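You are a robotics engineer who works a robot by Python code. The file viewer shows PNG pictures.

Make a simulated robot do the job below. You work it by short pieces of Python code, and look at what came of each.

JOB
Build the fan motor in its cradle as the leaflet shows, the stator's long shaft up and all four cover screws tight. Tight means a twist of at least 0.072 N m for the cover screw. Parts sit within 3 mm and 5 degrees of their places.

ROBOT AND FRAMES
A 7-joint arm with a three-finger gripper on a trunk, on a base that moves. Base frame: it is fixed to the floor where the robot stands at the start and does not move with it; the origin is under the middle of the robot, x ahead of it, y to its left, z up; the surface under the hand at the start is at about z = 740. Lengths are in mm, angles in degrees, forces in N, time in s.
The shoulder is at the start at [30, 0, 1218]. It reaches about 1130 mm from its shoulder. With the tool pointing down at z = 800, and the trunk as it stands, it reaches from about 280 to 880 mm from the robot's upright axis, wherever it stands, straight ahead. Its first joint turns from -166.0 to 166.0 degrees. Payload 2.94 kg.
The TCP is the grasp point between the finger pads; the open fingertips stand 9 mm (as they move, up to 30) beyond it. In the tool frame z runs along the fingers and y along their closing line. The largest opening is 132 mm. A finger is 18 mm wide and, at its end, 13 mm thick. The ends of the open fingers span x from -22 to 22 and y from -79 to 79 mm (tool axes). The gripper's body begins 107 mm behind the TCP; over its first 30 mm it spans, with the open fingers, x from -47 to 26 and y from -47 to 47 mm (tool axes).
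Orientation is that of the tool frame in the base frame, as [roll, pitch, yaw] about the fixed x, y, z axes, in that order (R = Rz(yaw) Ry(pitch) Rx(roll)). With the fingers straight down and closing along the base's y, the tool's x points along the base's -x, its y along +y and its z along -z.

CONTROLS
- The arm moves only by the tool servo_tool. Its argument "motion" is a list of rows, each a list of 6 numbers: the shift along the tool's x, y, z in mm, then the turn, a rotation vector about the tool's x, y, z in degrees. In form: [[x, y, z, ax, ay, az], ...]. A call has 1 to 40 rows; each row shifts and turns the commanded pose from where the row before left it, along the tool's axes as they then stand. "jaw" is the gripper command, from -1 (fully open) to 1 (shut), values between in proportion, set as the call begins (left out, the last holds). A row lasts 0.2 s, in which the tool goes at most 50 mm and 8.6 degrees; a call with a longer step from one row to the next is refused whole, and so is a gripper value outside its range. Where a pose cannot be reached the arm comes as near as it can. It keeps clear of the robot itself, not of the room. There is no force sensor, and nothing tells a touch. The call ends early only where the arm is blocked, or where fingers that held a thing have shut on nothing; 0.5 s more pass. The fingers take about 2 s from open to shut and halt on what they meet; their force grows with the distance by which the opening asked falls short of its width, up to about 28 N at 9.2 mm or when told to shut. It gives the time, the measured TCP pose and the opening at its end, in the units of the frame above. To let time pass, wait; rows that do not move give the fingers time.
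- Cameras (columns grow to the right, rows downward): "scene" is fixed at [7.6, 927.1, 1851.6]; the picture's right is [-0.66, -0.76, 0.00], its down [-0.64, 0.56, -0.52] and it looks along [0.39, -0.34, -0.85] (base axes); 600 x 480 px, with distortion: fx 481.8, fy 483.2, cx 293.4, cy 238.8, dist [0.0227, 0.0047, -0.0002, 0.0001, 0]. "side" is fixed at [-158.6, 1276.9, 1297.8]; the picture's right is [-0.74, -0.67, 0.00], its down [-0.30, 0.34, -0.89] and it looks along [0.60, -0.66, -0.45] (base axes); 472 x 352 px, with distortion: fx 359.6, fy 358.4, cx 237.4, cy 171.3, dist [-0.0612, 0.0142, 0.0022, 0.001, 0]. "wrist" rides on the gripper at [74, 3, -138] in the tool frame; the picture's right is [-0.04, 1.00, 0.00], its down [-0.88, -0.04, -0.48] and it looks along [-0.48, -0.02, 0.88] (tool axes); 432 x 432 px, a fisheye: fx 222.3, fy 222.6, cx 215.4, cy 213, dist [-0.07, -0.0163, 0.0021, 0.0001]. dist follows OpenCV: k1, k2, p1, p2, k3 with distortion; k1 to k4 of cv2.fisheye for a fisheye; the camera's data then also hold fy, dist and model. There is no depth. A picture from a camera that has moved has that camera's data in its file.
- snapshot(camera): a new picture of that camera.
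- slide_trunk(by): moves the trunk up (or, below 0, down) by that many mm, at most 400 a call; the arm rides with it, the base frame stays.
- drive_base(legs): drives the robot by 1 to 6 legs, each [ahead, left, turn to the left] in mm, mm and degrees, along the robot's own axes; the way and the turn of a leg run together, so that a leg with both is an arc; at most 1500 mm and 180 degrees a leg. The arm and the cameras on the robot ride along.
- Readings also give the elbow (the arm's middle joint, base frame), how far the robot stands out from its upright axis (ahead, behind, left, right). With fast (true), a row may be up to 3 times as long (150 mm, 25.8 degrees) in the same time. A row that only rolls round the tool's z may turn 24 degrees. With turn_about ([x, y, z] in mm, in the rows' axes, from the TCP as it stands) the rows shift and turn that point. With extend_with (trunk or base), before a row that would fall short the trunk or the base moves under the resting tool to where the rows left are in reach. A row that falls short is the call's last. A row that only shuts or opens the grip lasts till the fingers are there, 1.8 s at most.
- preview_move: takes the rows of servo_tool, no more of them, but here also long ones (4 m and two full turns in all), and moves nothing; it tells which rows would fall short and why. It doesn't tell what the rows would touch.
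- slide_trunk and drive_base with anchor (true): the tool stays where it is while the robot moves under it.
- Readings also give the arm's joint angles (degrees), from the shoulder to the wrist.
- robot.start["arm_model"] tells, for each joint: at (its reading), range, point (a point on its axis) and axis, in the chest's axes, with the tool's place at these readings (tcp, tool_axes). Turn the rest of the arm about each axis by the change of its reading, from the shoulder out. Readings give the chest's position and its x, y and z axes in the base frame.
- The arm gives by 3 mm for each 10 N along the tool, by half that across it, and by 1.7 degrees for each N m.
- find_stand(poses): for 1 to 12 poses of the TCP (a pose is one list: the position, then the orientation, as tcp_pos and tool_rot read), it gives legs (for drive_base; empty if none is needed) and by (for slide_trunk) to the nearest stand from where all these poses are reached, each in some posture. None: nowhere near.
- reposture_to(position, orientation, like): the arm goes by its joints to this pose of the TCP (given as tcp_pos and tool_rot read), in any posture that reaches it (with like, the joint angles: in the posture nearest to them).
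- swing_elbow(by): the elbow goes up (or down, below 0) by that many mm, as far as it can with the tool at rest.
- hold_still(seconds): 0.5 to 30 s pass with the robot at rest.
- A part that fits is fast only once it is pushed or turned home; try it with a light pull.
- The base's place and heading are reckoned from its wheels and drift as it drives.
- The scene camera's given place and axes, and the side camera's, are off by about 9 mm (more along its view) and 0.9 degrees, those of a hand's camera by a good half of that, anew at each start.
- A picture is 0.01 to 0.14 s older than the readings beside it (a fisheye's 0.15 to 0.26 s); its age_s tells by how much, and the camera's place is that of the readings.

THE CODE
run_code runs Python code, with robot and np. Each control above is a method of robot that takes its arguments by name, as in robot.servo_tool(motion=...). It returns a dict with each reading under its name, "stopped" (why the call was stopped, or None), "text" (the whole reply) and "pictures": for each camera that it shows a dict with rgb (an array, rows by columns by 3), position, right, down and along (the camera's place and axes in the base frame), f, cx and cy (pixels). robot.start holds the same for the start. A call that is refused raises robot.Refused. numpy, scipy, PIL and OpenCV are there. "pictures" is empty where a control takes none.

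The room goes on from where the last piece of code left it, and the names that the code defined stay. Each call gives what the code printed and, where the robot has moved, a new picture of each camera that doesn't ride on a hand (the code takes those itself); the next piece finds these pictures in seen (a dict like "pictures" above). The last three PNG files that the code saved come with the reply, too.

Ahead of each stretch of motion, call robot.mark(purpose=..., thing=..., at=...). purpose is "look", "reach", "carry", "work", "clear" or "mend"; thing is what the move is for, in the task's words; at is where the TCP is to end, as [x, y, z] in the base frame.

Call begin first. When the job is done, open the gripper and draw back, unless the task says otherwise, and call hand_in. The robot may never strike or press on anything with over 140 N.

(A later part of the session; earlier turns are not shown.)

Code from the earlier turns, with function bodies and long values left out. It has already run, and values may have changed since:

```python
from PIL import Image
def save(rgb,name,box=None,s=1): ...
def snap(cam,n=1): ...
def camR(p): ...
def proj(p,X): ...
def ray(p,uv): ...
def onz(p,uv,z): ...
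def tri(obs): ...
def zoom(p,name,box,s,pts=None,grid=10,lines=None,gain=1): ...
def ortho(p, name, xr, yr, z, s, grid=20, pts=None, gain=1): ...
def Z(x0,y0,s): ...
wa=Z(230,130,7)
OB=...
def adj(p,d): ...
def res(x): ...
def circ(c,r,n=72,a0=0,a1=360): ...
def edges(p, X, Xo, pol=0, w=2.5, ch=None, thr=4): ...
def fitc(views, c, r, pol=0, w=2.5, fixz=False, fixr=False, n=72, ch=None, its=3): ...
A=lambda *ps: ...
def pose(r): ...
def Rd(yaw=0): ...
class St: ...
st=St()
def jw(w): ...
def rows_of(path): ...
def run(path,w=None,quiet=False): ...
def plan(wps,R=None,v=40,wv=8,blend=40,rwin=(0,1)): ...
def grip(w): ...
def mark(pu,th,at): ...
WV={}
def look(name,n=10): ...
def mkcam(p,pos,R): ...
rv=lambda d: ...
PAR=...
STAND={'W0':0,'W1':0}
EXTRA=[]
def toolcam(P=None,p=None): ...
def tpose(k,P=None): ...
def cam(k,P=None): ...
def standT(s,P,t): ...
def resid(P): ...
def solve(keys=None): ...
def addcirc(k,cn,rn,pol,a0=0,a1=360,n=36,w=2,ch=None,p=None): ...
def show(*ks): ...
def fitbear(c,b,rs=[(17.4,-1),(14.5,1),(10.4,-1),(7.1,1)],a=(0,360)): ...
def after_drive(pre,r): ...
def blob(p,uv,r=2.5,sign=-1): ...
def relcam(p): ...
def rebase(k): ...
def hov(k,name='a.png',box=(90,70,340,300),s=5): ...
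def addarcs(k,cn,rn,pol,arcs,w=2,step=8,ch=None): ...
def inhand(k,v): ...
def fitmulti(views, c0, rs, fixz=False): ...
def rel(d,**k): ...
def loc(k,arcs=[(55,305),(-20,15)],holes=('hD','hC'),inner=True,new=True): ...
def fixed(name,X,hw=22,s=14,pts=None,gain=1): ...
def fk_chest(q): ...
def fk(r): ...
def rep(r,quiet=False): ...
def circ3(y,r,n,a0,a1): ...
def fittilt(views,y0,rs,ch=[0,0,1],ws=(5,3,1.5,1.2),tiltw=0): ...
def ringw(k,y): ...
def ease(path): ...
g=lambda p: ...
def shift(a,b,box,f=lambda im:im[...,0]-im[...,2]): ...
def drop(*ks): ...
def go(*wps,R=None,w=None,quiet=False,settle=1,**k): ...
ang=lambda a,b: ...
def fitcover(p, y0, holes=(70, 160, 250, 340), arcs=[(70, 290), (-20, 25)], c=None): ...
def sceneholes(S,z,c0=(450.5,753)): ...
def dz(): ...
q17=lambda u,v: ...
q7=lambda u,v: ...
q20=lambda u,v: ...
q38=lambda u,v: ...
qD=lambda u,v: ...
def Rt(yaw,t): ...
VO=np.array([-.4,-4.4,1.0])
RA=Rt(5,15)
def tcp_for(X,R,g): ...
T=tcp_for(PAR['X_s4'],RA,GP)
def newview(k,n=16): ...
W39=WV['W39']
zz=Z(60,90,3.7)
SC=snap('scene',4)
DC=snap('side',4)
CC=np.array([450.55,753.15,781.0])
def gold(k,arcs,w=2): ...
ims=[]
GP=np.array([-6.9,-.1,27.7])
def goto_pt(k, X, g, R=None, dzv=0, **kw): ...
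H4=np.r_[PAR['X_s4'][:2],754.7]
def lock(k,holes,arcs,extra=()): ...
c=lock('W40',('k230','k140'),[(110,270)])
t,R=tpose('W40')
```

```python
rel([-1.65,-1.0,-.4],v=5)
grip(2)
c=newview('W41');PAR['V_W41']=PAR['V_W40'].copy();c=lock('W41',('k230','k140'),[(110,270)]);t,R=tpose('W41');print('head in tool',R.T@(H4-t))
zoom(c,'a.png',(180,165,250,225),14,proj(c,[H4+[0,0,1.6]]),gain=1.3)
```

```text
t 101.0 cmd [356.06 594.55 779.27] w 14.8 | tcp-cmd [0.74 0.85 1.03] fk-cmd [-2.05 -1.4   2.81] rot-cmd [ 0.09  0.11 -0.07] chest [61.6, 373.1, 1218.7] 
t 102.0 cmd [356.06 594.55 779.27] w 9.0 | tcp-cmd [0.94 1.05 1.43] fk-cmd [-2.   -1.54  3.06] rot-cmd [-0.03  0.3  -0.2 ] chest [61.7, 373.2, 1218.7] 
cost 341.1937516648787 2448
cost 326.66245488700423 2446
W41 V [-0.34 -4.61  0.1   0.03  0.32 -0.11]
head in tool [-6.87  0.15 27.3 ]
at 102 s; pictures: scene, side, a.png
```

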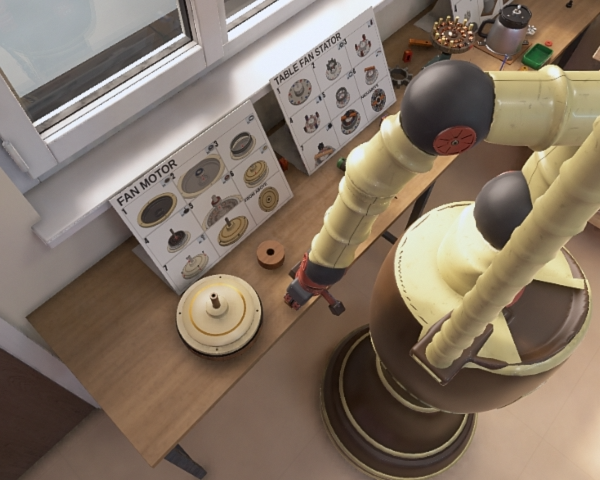

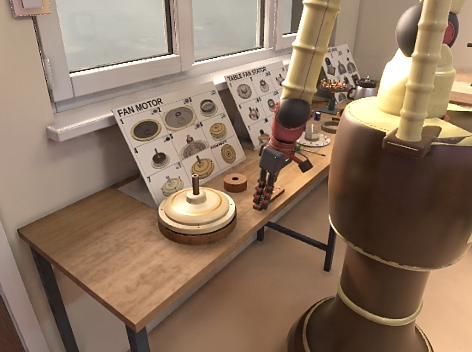

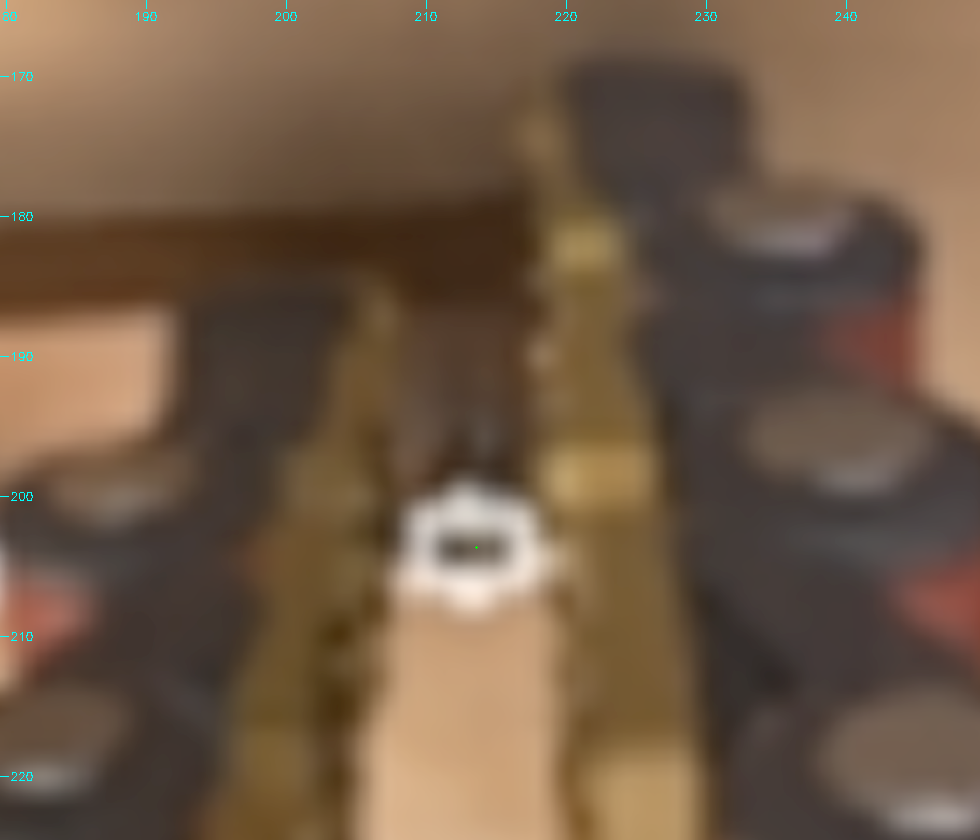

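```python
g4=np.array([-6.87,0,27.3]);drop('W40','W41')
RB1=Rt(-20,15);T=tcp_for(PAR['X_k140']+[0,0,26],RB1,g4)
mark('carry','cover screw',T-[0,0,14])
a=st.cp.copy()
path=[(a+[0,0,z],st.cR) for z in (3,9,19)];cp0=st.cp;st.cp=path[-1][0]
path+=ease(plan([a+[0,0,85],T+[0,0,33],T],RB1,v=34,blend=30));path+=[path[-1]]*2;st.cp=cp0
run(path)
c=newview('W42',30)
zoom(c,'a.png',(60,110,360,330),4,proj(c,[PAR['X_'+n] for n in OB]),grid=20);fixed('b.png',PAR['X_k140']+[0,0,12],20,16);zoom(c,'c.png',(190,170,236,216),20,gain=1.5)
```

```text
t 106.0 cmd [368.4  820.7  830.59] w 9.0 | tcp-cmd [-2.2   2.4  -0.09] fk-cmd [-4.13 -1.34  3.18] rot-cmd [ 0.4  -0.04  0.2 ] chest [60.8, 376.0, 1218.5]
at 106 s; pictures: scene, side, a.png, b.png, c.png
```

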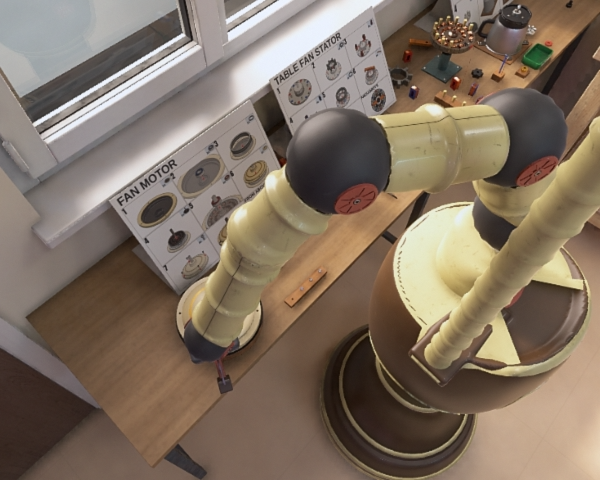

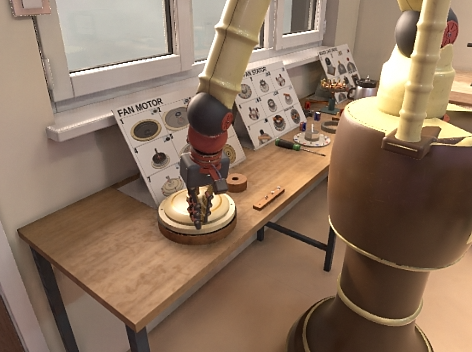

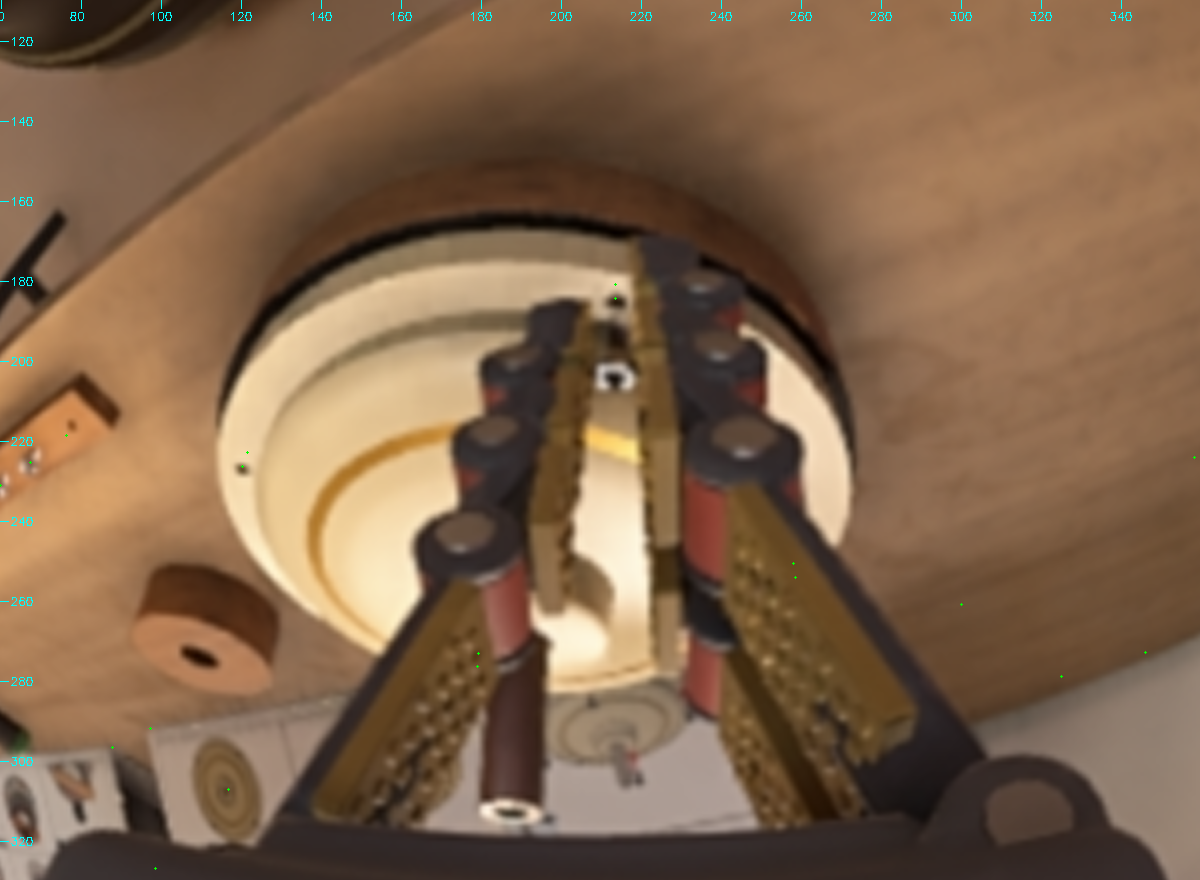

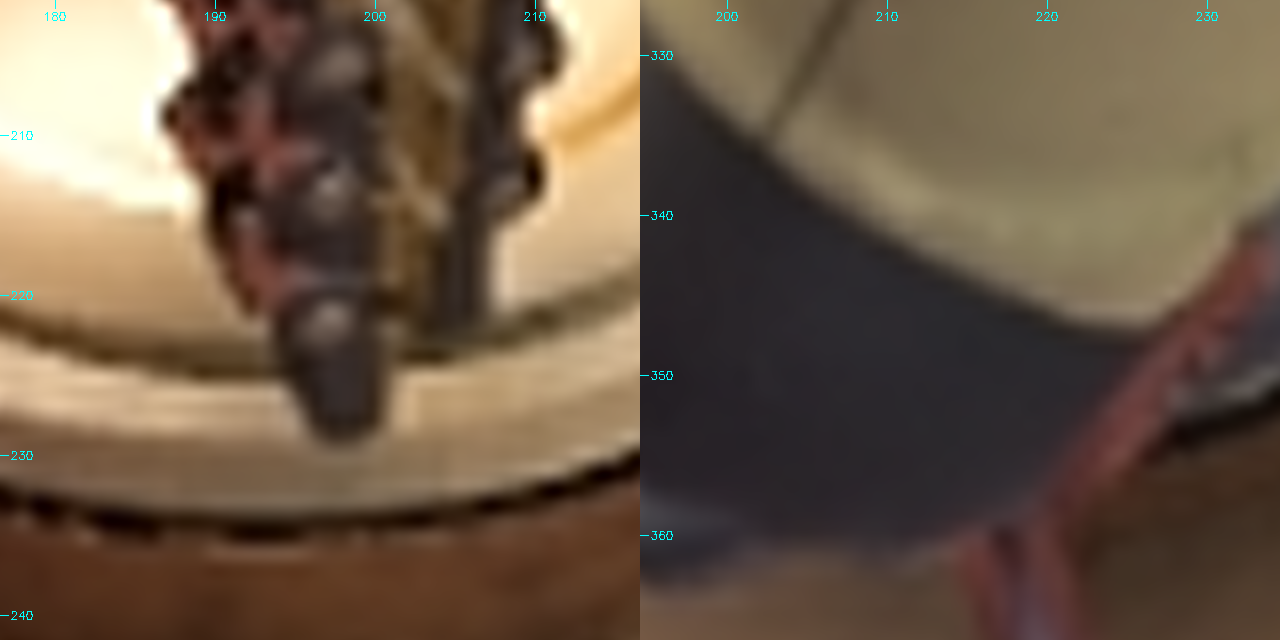

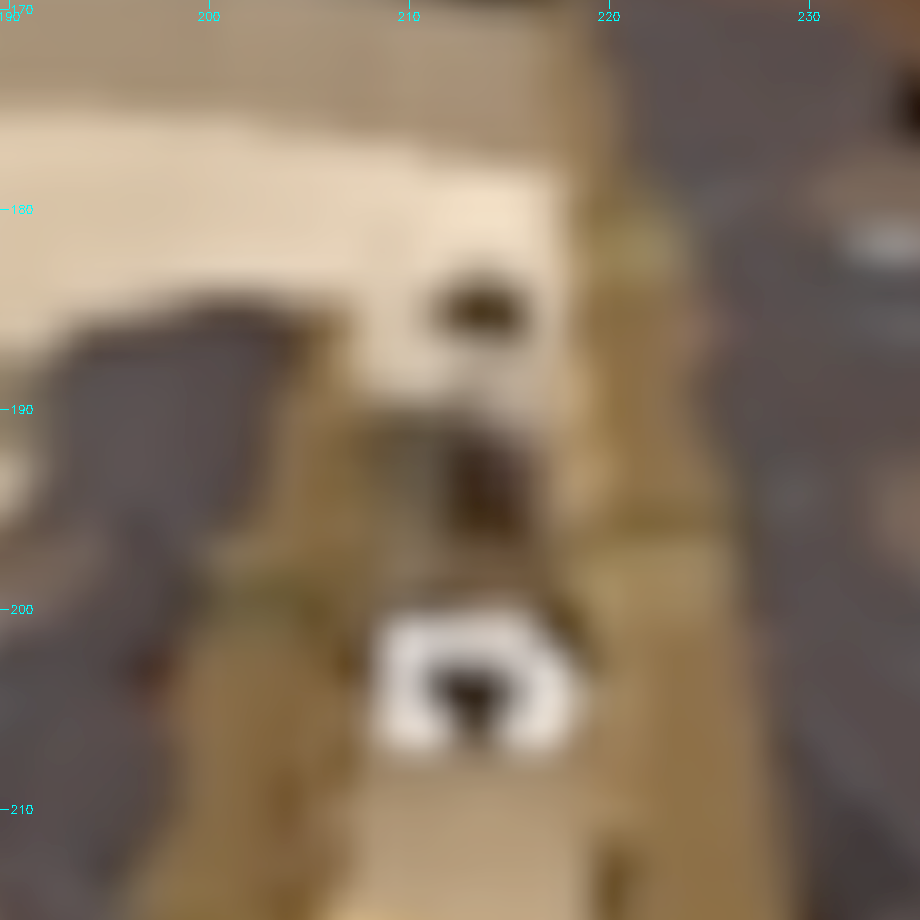

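```python
zz=Z(60,110,4);W42=WV['W42']
OB['Lc']['W42']=blob(W42,zz(228,789),2)
c=lock('W42',('k230','k140'),[(185,275)]);t,R=tpose('W42')
Hd=t+R@g4;ax=R@RA.T@np.array([0,0,-1.]);print('head',Hd,'axis',ax,'hole',PAR['X_k140'],'hole seen',onz(c,OB['k140']['W42'],PAR['X_k140'][2]))
print('top seen',onz(c,(213.3,204.1),Hd[2]+1.6))
pts=np.vstack([circ(Hd+[0,0,1.6],4.3,16),circ(Hd+ax*14.6,2,12),circ(PAR['X_k140'],2.25,12)])
zoom(c,'c.png',(198,177,230,212),26,proj(c,pts),gain=1.8)
```

```text
cost 310.86905452374106 2381
cost 311.02252157755703 2381
W42 V [-1.38 -4.63  0.14  0.29 -0.08  0.27]
head [379.96 811.56 806.14] axis [ 0.    0.01 -1.  ] hole [380.88 811.61 781.  ] hole seen [380.77 811.72 781.  ]
top seen [380.44 811.27 807.74]
at 106 s; pictures: c.png
```

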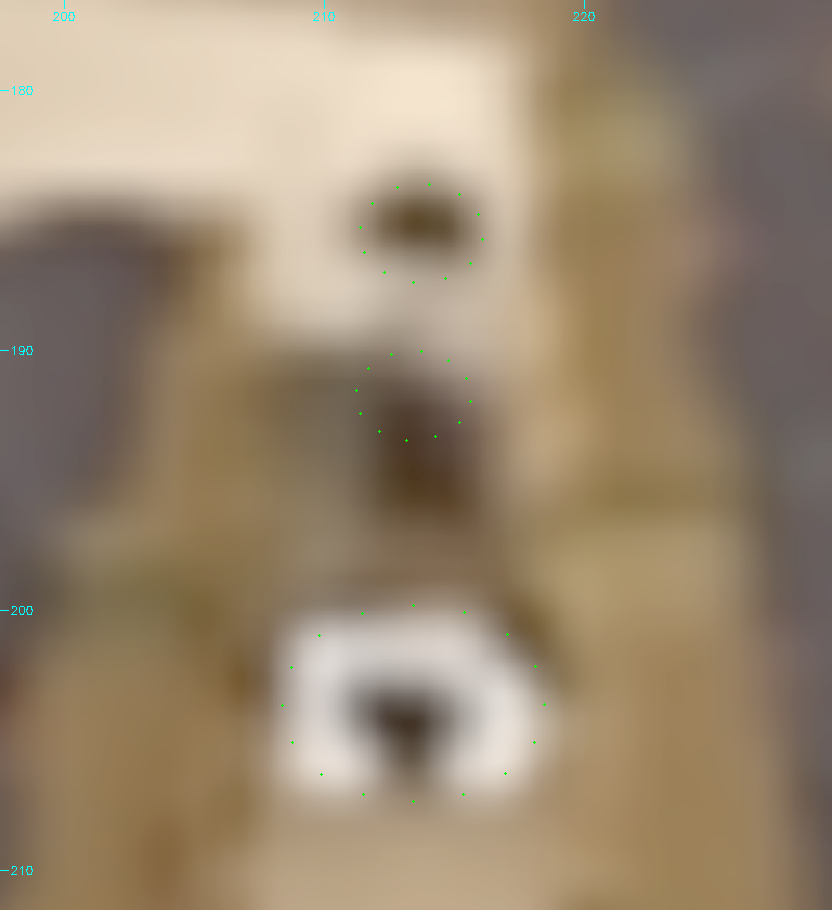

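```python
def scrview(k,prev,holes,arcs,g,R0_,hole,name='c.png'):
    newview(k,24);PAR['V_'+k]=PAR['V_'+prev].copy();c=lock(k,holes,arcs);t,R=tpose(k)
    Hd=t+R@g;ax=R@R0_.T@np.array([0,0,-1.]);X=PAR['X_'+hole];print('head',Hd,'hole-tip',X-Hd-ax*13.6)
    pts=np.vstack([circ(Hd+[0,0,1.6],4.3,16),circ(X,2.25,12)]);u=proj(c,Hd).astype(int)
    Image.fromarray(np.hstack([zoom(c,None,(u[0]-14,u[1]-20,u[0]+14,u[1]+12),22,q,gain=1.8) for q in (None,proj(c,pts))])).save(name);return c
rel([.5,-.1,-10],v=5)
c=scrview('W43','W42',('k230',),[(185,275)],g4,RA,'k140')
```

```text
t 107.3 cmd [368.9  820.6  820.59] w 9.0 | tcp-cmd [-1.9   1.4   2.01] fk-cmd [-3.53 -0.48  4.91] rot-cmd [ 0.4  -0.04  0.2 ] chest [60.8, 376.1, 1218.6] 
cost 314.5269602616292 2417
cost 314.5754285774137 2417
W43 V [-1.66 -4.75  0.58  0.39 -0.01  0.27]
head [380.14 811.38 796.56] hole-tip [ 0.74  0.14 -1.96]
at 107 s; pictures: scene, side, c.png
```

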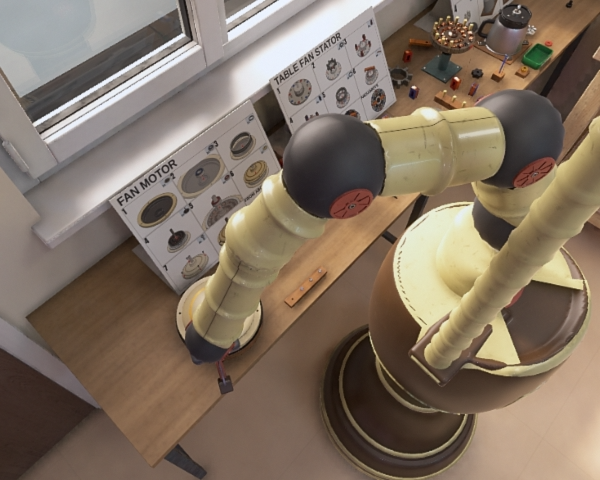

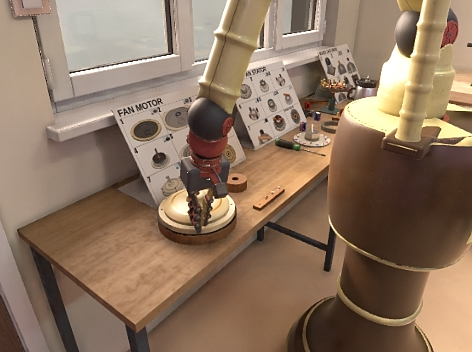

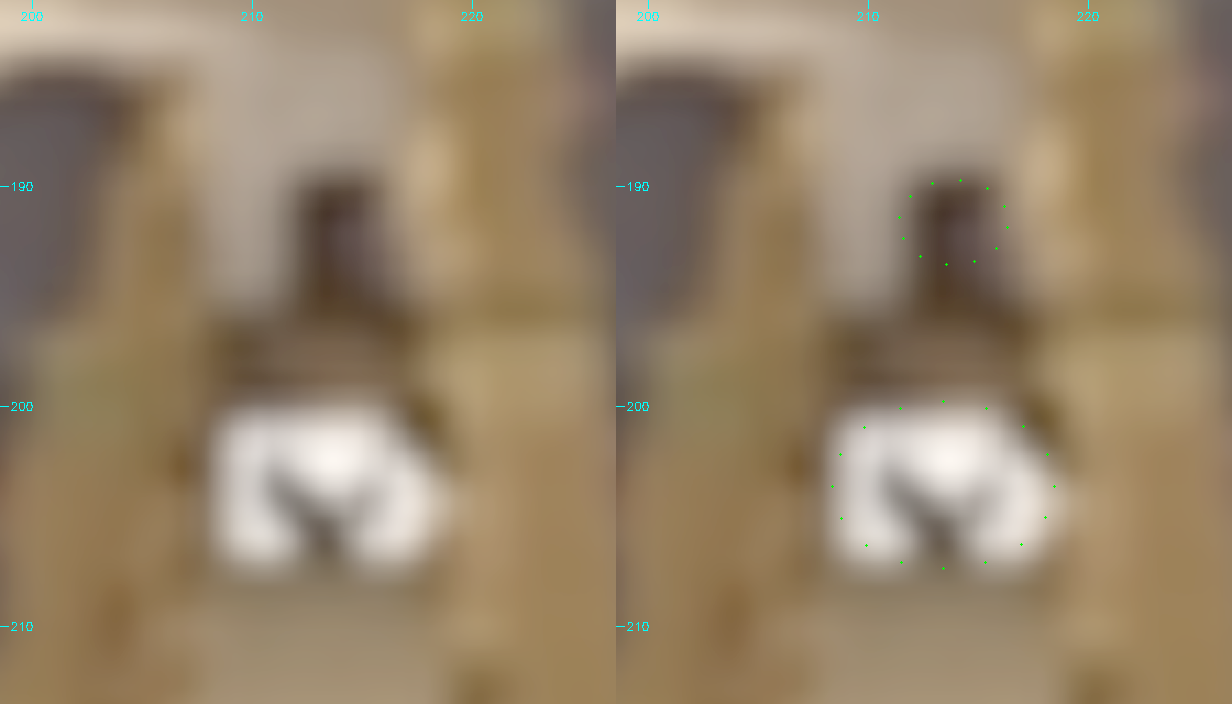

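```python
rel([.4,-.1,-4.6],v=4)
c=scrview('W44','W43',('k230',),[(185,275)],g4,RA,'k140')
```

```text
t 108.4 cmd [369.3  820.5  815.99] w 9.0 | tcp-cmd [-1.9   0.6   1.81] fk-cmd [-4.2  -1.69  4.47] rot-cmd [ 0.4  -0.04  0.3 ] chest [60.8, 376.0, 1218.6] 
cost 317.2764343037242 2453
cost 317.3441105605111 2453
W44 V [-0.95 -4.77  0.78  0.39 -0.02  0.39]
head [381.27 811.3  792.16] hole-tip [-0.4   0.22  2.44]
at 108 s; pictures: scene, side, c.png
```

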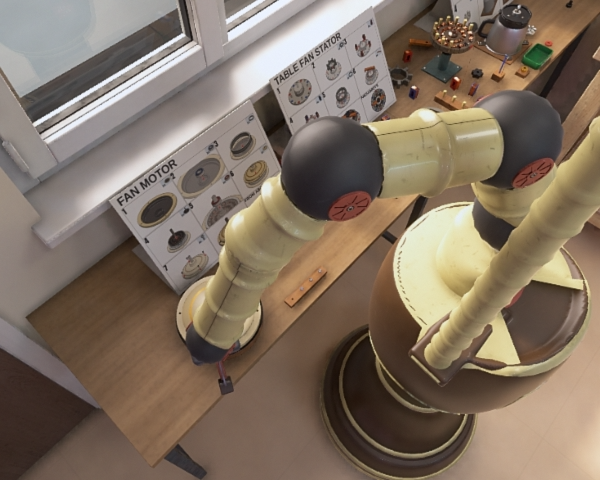

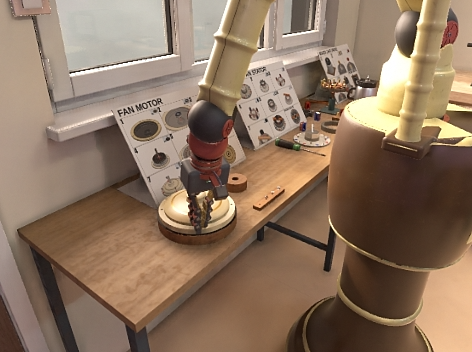

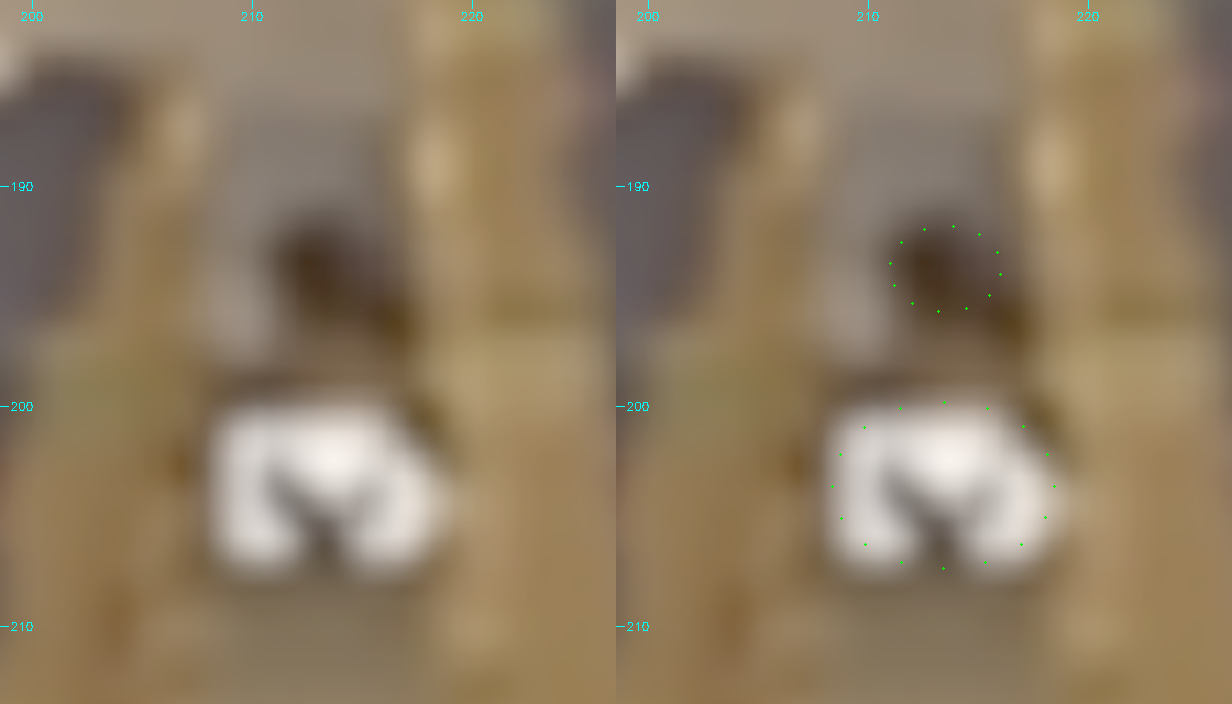

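```python
mark('clear','cover screw',st.cp+[0,0,40])
a=st.cp+[-.3,-.1,-.6];run([(a,st.cR)]*5,w=15)
c=scrview('W45','W44',('k230',),[(185,275)],g4,RA,'k140')
X=PAR['X_k140'];print([(z,proj(c,X+[0,0,z])) for z in (3,6,9,12)])
```

```text
t 110.0 cmd [369.   820.4  815.39] w 14.8 | tcp-cmd [-2.    1.8   2.31] fk-cmd [-4.23 -0.87  4.11] rot-cmd [0.37 0.18 0.18] chest [60.7, 376.2, 1218.6] 
cost 320.5595998878046 2489
cost 320.38898113967673 2489
W45 V [-1.28 -3.99  0.47  0.36  0.2   0.26]
head [380.53 811.93 791.2 ] hole-tip [ 0.39 -0.41  3.4 ]
[(3, array([213.18, 197.39])), (6, array([213.19, 199.59])), (9, array([213.2 , 201.85])), (12, array([213.21, 204.16]))]
at 110 s; pictures: scene, side, c.png
```

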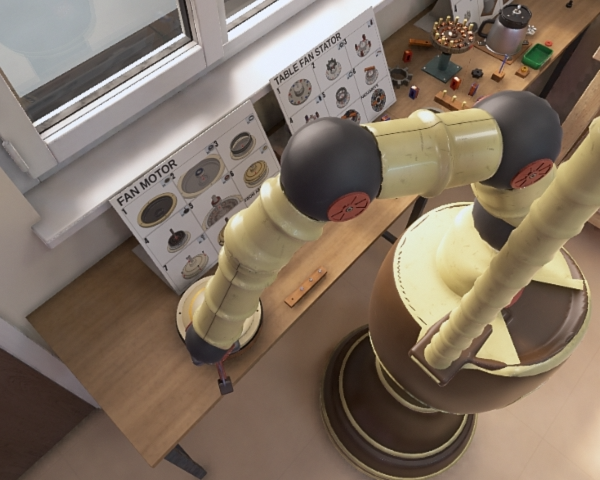

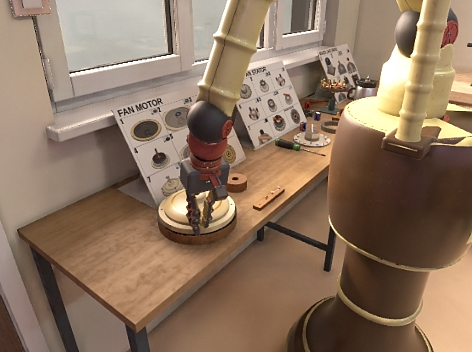

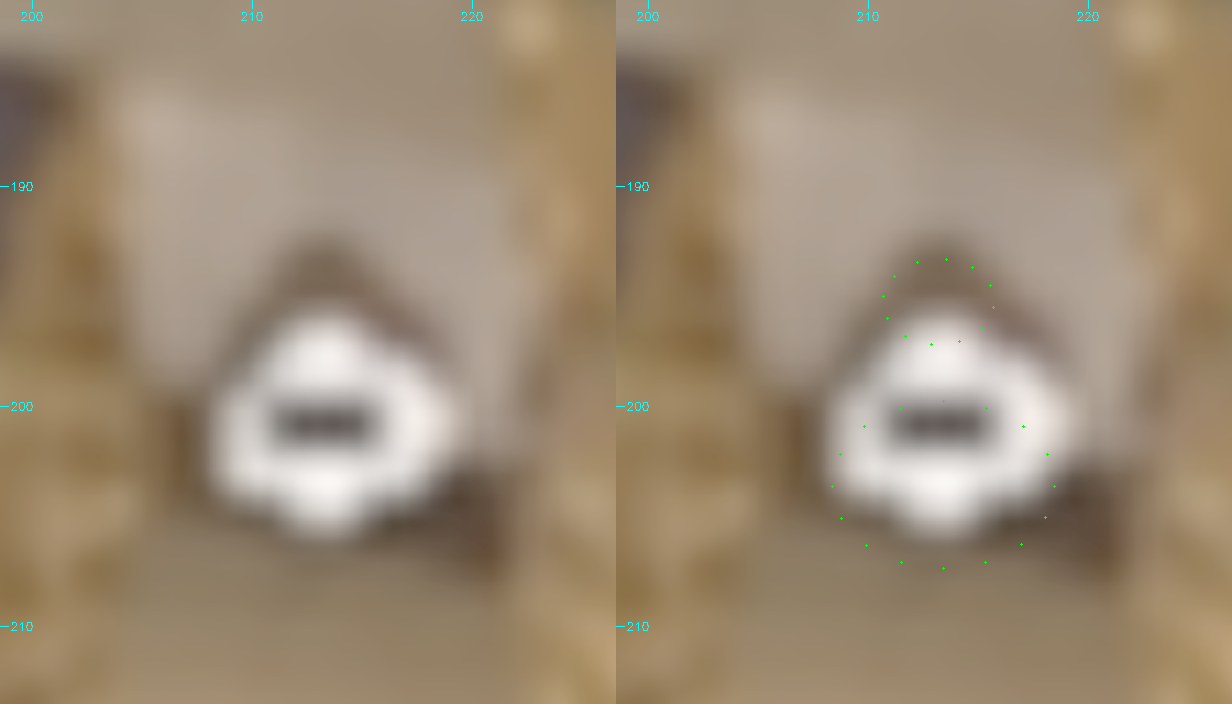

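```python
drop('W43','W44','W45')
def chain(*segs):
    # segs: lists of poses, or (waypoints,R,kwargs)
    cp,cR=st.cp,st.cR;path=[]
    for s in segs:
        path+= s if isinstance(s,list) else plan(s[0],s[1],**s[2]);st.cp,st.cR=path[-1]
    st.cp,st.cR=cp,cR;return path
def hop(T,R,zup,w=None,land=(12,6,2,.3,0,0),lift=(3,9,19),v=36,via=None):
    a=st.cp.copy();wp=[np.r_[a[:2],zup]]+([np.r_[via,zup]] if via is not None else [])+[np.r_[T[:2],zup],T+[0,0,land[0]+9]]
    return run(chain([(a+[0,0,z],st.cR) for z in lift],(wp,R,dict(v=v,blend=35)),[(T+[0,0,z],R) for z in land]),w)
VS=np.array([-.5,-4.35,.2]);GP=np.array([-6.9,0,27.3])
H3=np.r_[PAR['X_s3'][:2],754.7];T=H3-RA@GP-VS
mark('reach','cover screw',T)
hop(T,RA,868)
def pickview(k,H,holes=('k230','k140'),arcs=[(110,270)]):
    newview(k);PAR['V_'+k][:3]=VS;c=lock(k,holes,arcs);t,R=tpose(k);print('head in tool',R.T@(H-t))
    u=proj(c,H).astype(int);zoom(c,'a.png',(u[0]-22,u[1]-22,u[0]+22,u[1]+16),18,proj(c,circ(H+[0,0,1.6],4.3,12)),gain=1.3);return R.T@(H-t)
g=pickview('W46',H3)
```

```text
t 114.3 cmd [359.29 560.65 779.08] w 14.8 | tcp-cmd [-0.99  1.45  0.92] fk-cmd [-3.58 -1.3   2.42] rot-cmd [ 0.2  -0.08 -0.15] chest [61.1, 373.3, 1219.4] 
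cost 345.747188442942 2437
cost 320.40664368473335 2436
W46 V [-0.9  -5.32  0.4   0.13 -0.12  0.05]
head in tool [-7.25  0.86 27.63]
at 114 s; pictures: scene, side, a.png
```

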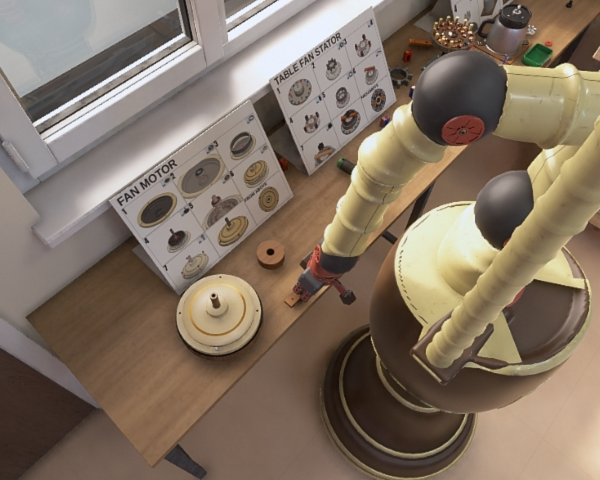

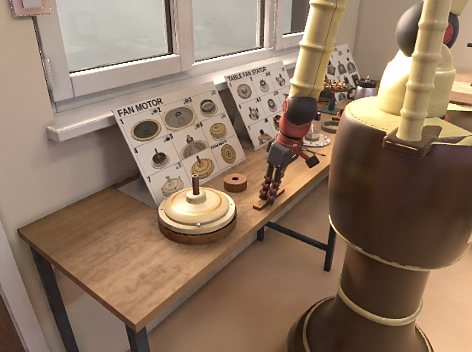

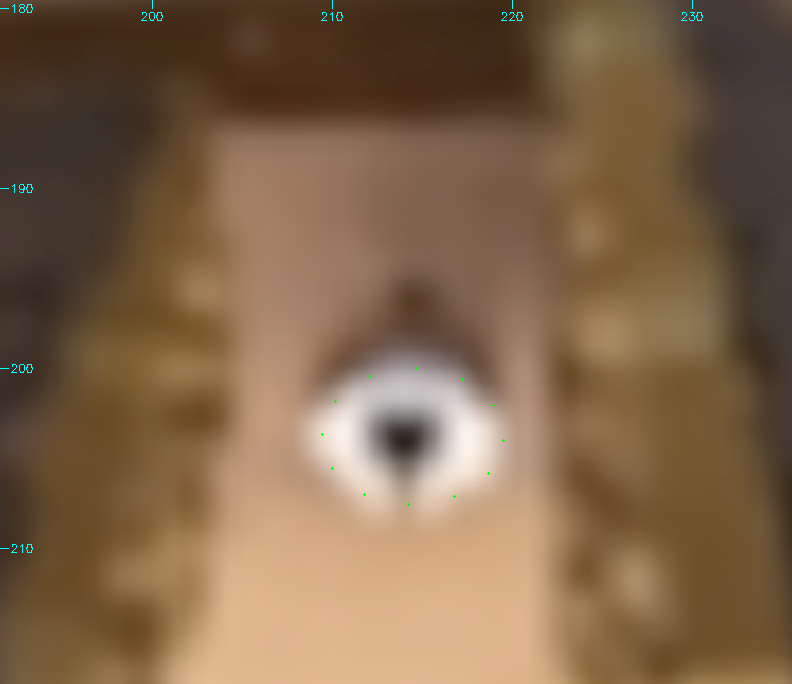

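```python
a=st.cp+[.1,.6,-.2];run([(a,st.cR)]);grip(2)
g3=pickview('W47',H3);g3[1]=0;drop('W46','W47')
assert 8<st.r['gripper_width']<10
RB2=Rt(70,15);T=tcp_for(PAR['X_k230']+[0,0,25],RB2,g3)
mark('carry','cover screw',T-[0,0,14])
hop(T,RB2,868)
c=newview('W48',30)
zoom(c,'b.png',(60,110,360,330),4,proj(c,[PAR['X_'+n] for n in OB]),grid=20);zoom(c,'c.png',(190,170,236,216),20,gain=1.5)
```

```text
t 114.6 cmd [359.39 561.25 778.88] w 14.8 | tcp-cmd [-0.89  0.95  1.22] fk-cmd [-3.12 -1.28  3.19] rot-cmd [ 0.2  -0.08 -0.15] chest [61.1, 373.4, 1219.4] 
t 116.0 cmd [359.39 561.25 778.88] w 9.2 | tcp-cmd [-0.89  1.45  1.42] fk-cmd [-2.06 -1.13  3.54] rot-cmd [ 0.1  -0.09 -0.17] chest [61.1, 373.4, 1219.4] 
cost 345.00623035049773 2492
cost 335.17943604281066 2491
W47 V [-0.97 -6.34 -0.2   0.05 -0.11  0.03]
head in tool [-7.48  1.33 26.86]
t 119.9 cmd [387.64 674.56 829.01] w 9.2 | tcp-cmd [-1.04  3.14  0.69] fk-cmd [-3.22  1.63  3.72] rot-cmd [-0.03 -0.09  0.27] chest [61.5, 375.2, 1216.2]
at 120 s; pictures: scene, side, a.png, b.png, c.png
```

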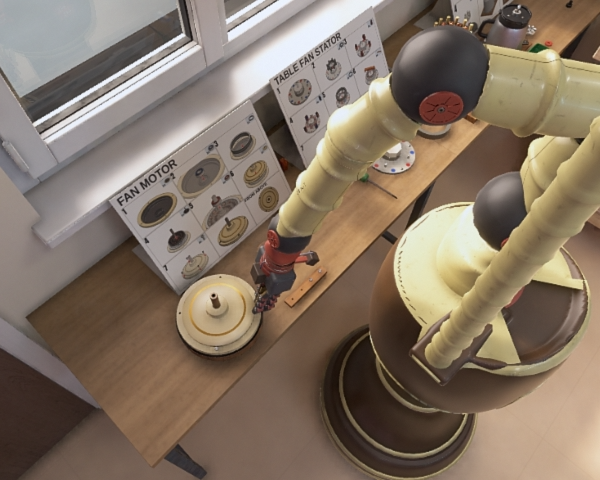

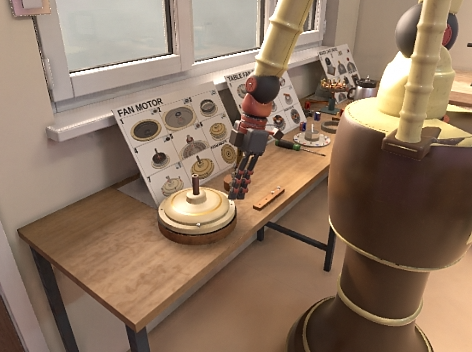

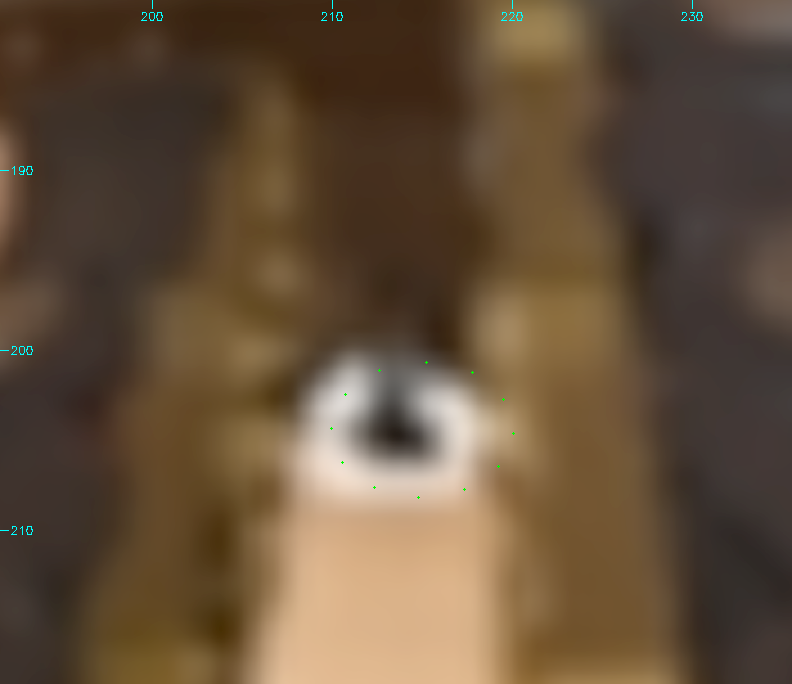

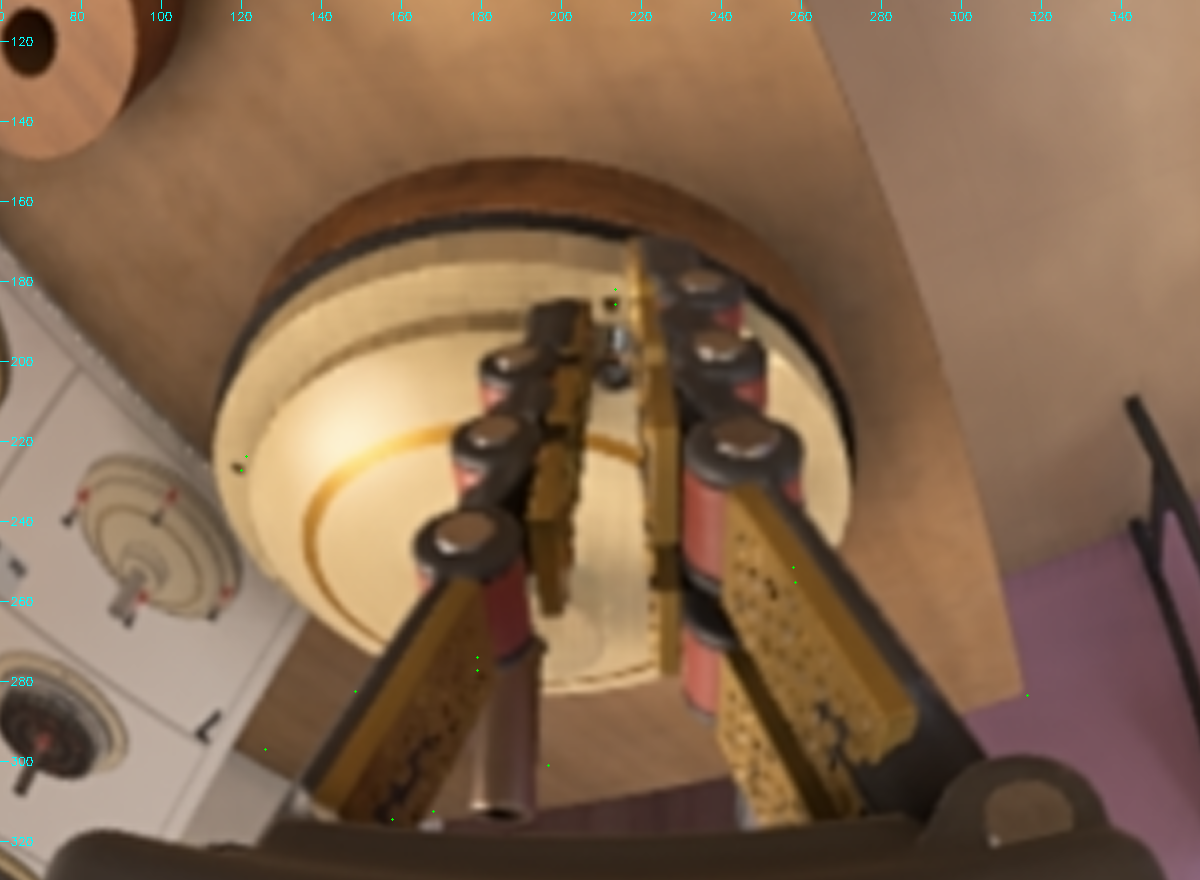

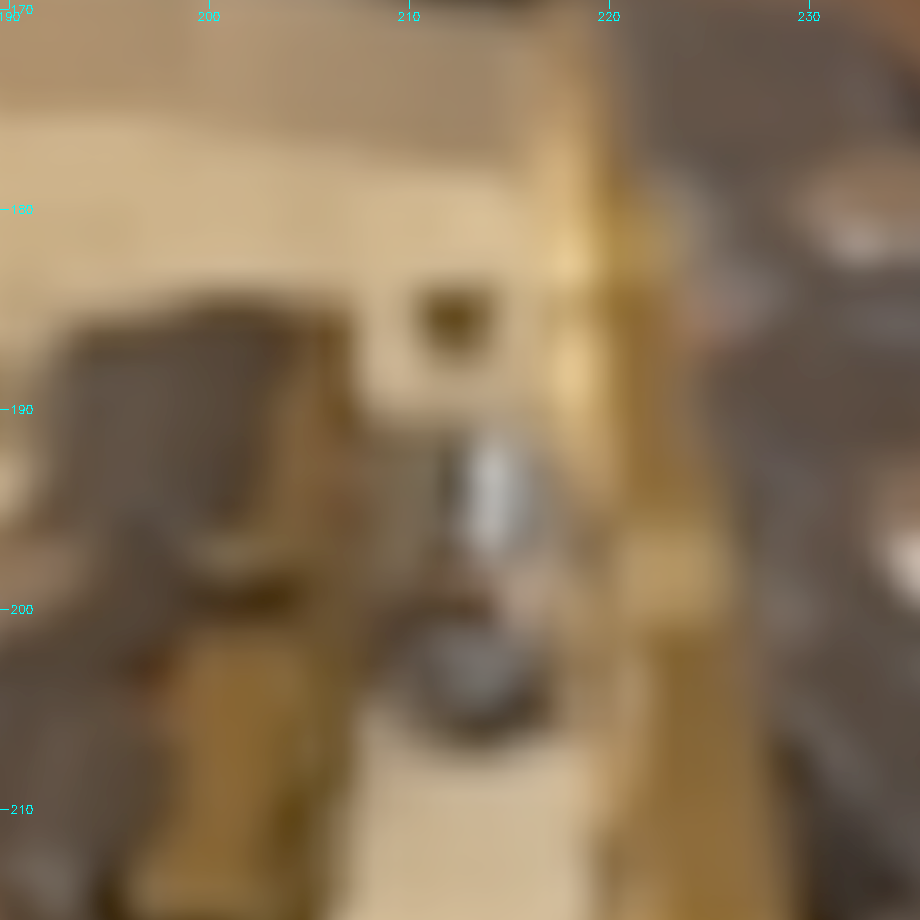

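```python
g3=np.array([-7.2,0,27.3]);tipg=g3+RA.T@np.array([0,0,-13.6])+[0,.3,0]
c=lock('W48',('k230','k320'),[(275,365)]);t,R=tpose('W48');d=onz(c,OB['k230']['W48'],781)-(t+R@tipg);print(d)
rel([d[0],d[1],d[2]+1.8],v=5)
c=scrview('W49','W48',('k320',),[(275,365),(240,252)],g3,RA,'k230');t,R=tpose('W49');print(PAR['X_k230']-(t+R@tipg))
fixed('b.png',PAR['X_k230']+[0,0,8],16,20)
```

```text
cost 316.542504065211 2419
cost 316.5936361559459 2419
W48 V [-0.89 -4.08  0.55 -0.02 -0.06  0.26]
[  1.23  -0.62 -10.46]
t 121.2 cmd [388.87 673.94 820.35] w 9.2 | tcp-cmd [-1.47  2.26  1.35] fk-cmd [-1.81  1.24  3.67] rot-cmd [-0.03 -0.09  0.27] chest [61.4, 375.1, 1216.2] 
cost 322.5303083816166 2457
cost 319.56963225110405 2456
W49 V [-0.71 -4.07  0.21 -0.03 -0.08  0.37]
head [392.91 683.06 796.05] hole-tip [-0.84  0.42 -1.45]
[-0.56  0.32 -1.45]
at 121 s; pictures: scene, side, c.png, b.png
```

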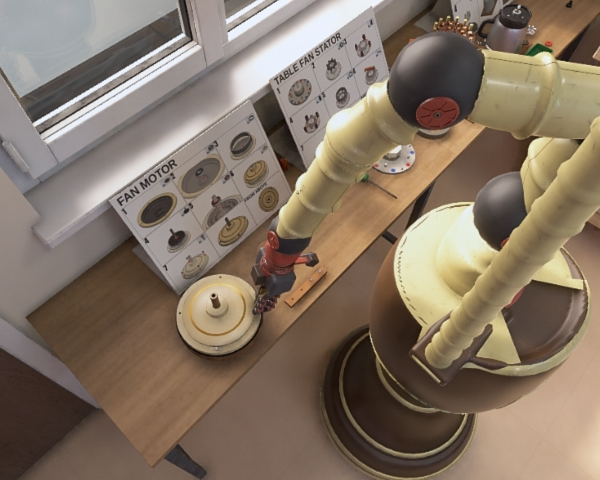

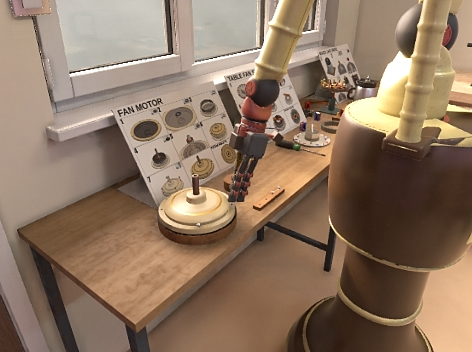

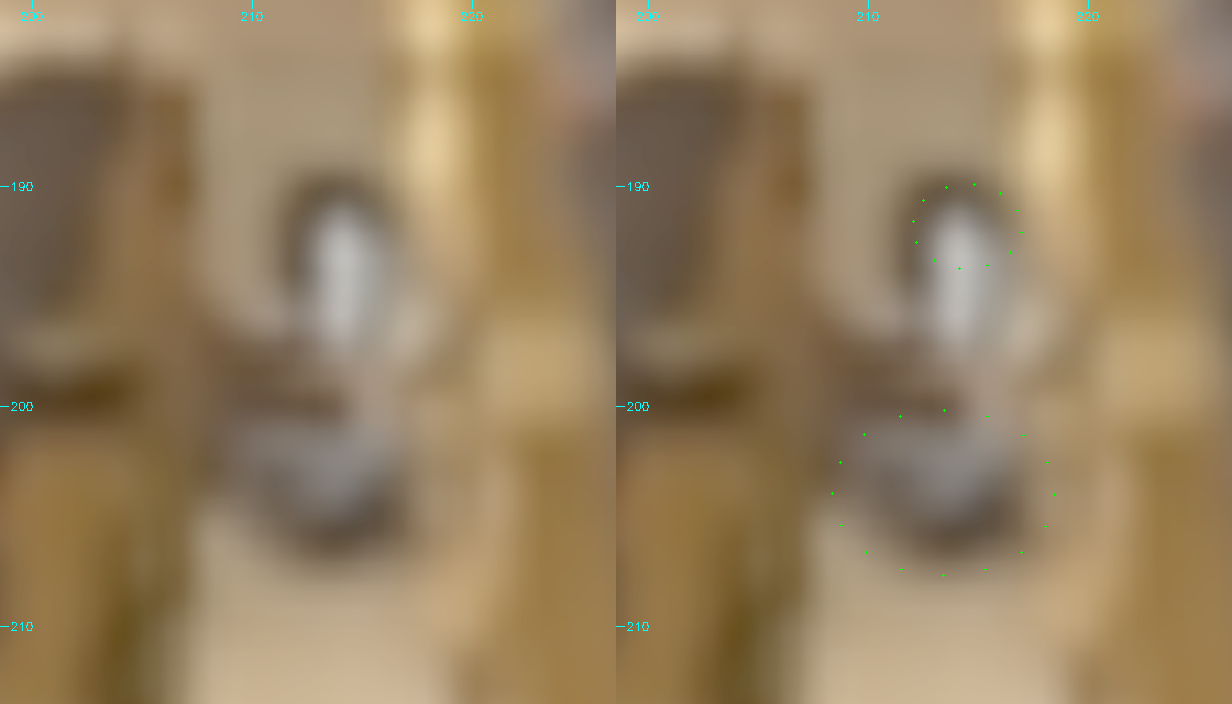

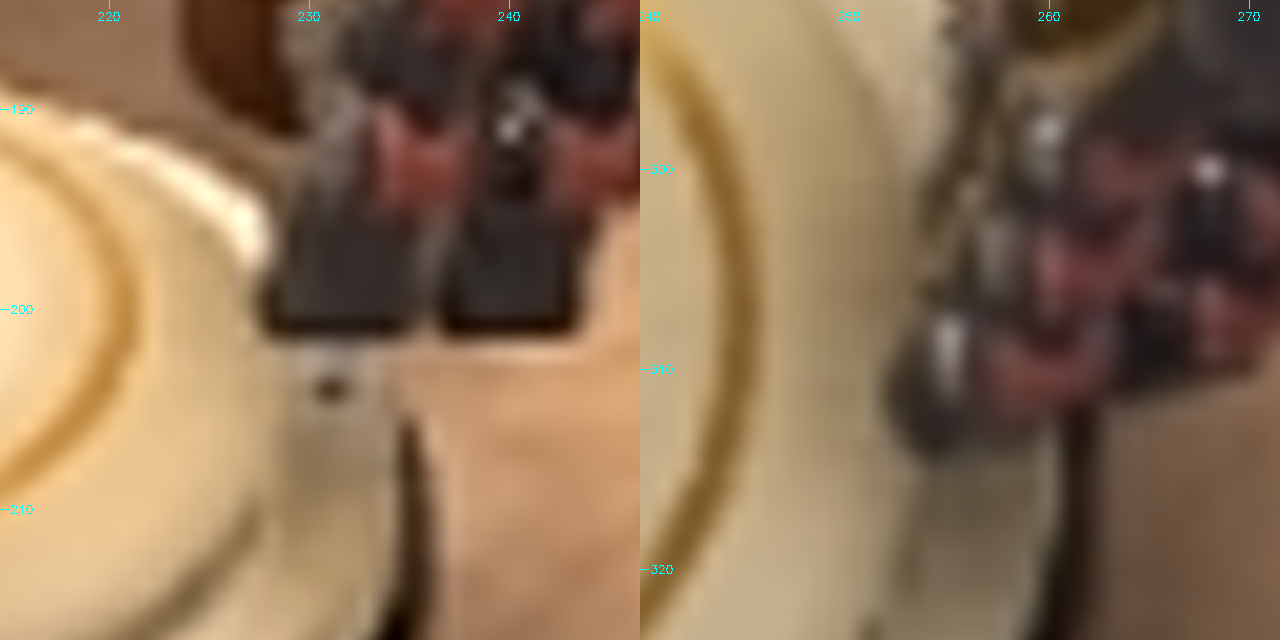

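```python
rel([-.1,.15,-4.3],v=4)
c=scrview('W50','W49',('k320',),[(275,365),(240,252)],g3,RA,'k230')
```

```text
t 122.3 cmd [388.77 674.09 816.05] w 9.2 | tcp-cmd [-0.97  1.81  1.35] fk-cmd [-3.38  1.37  4.09] rot-cmd [-0.03 -0.09  0.27] chest [61.5, 375.2, 1216.2] 
cost 322.9513993281199 2493
cost 324.55868993749493 2494
W50 V [-0.49 -4.38  0.55 -0.04 -0.09  0.37]
head [393.03 682.9  792.09] hole-tip [-0.96  0.59  2.51]
at 122 s; pictures: scene, side, c.png
```

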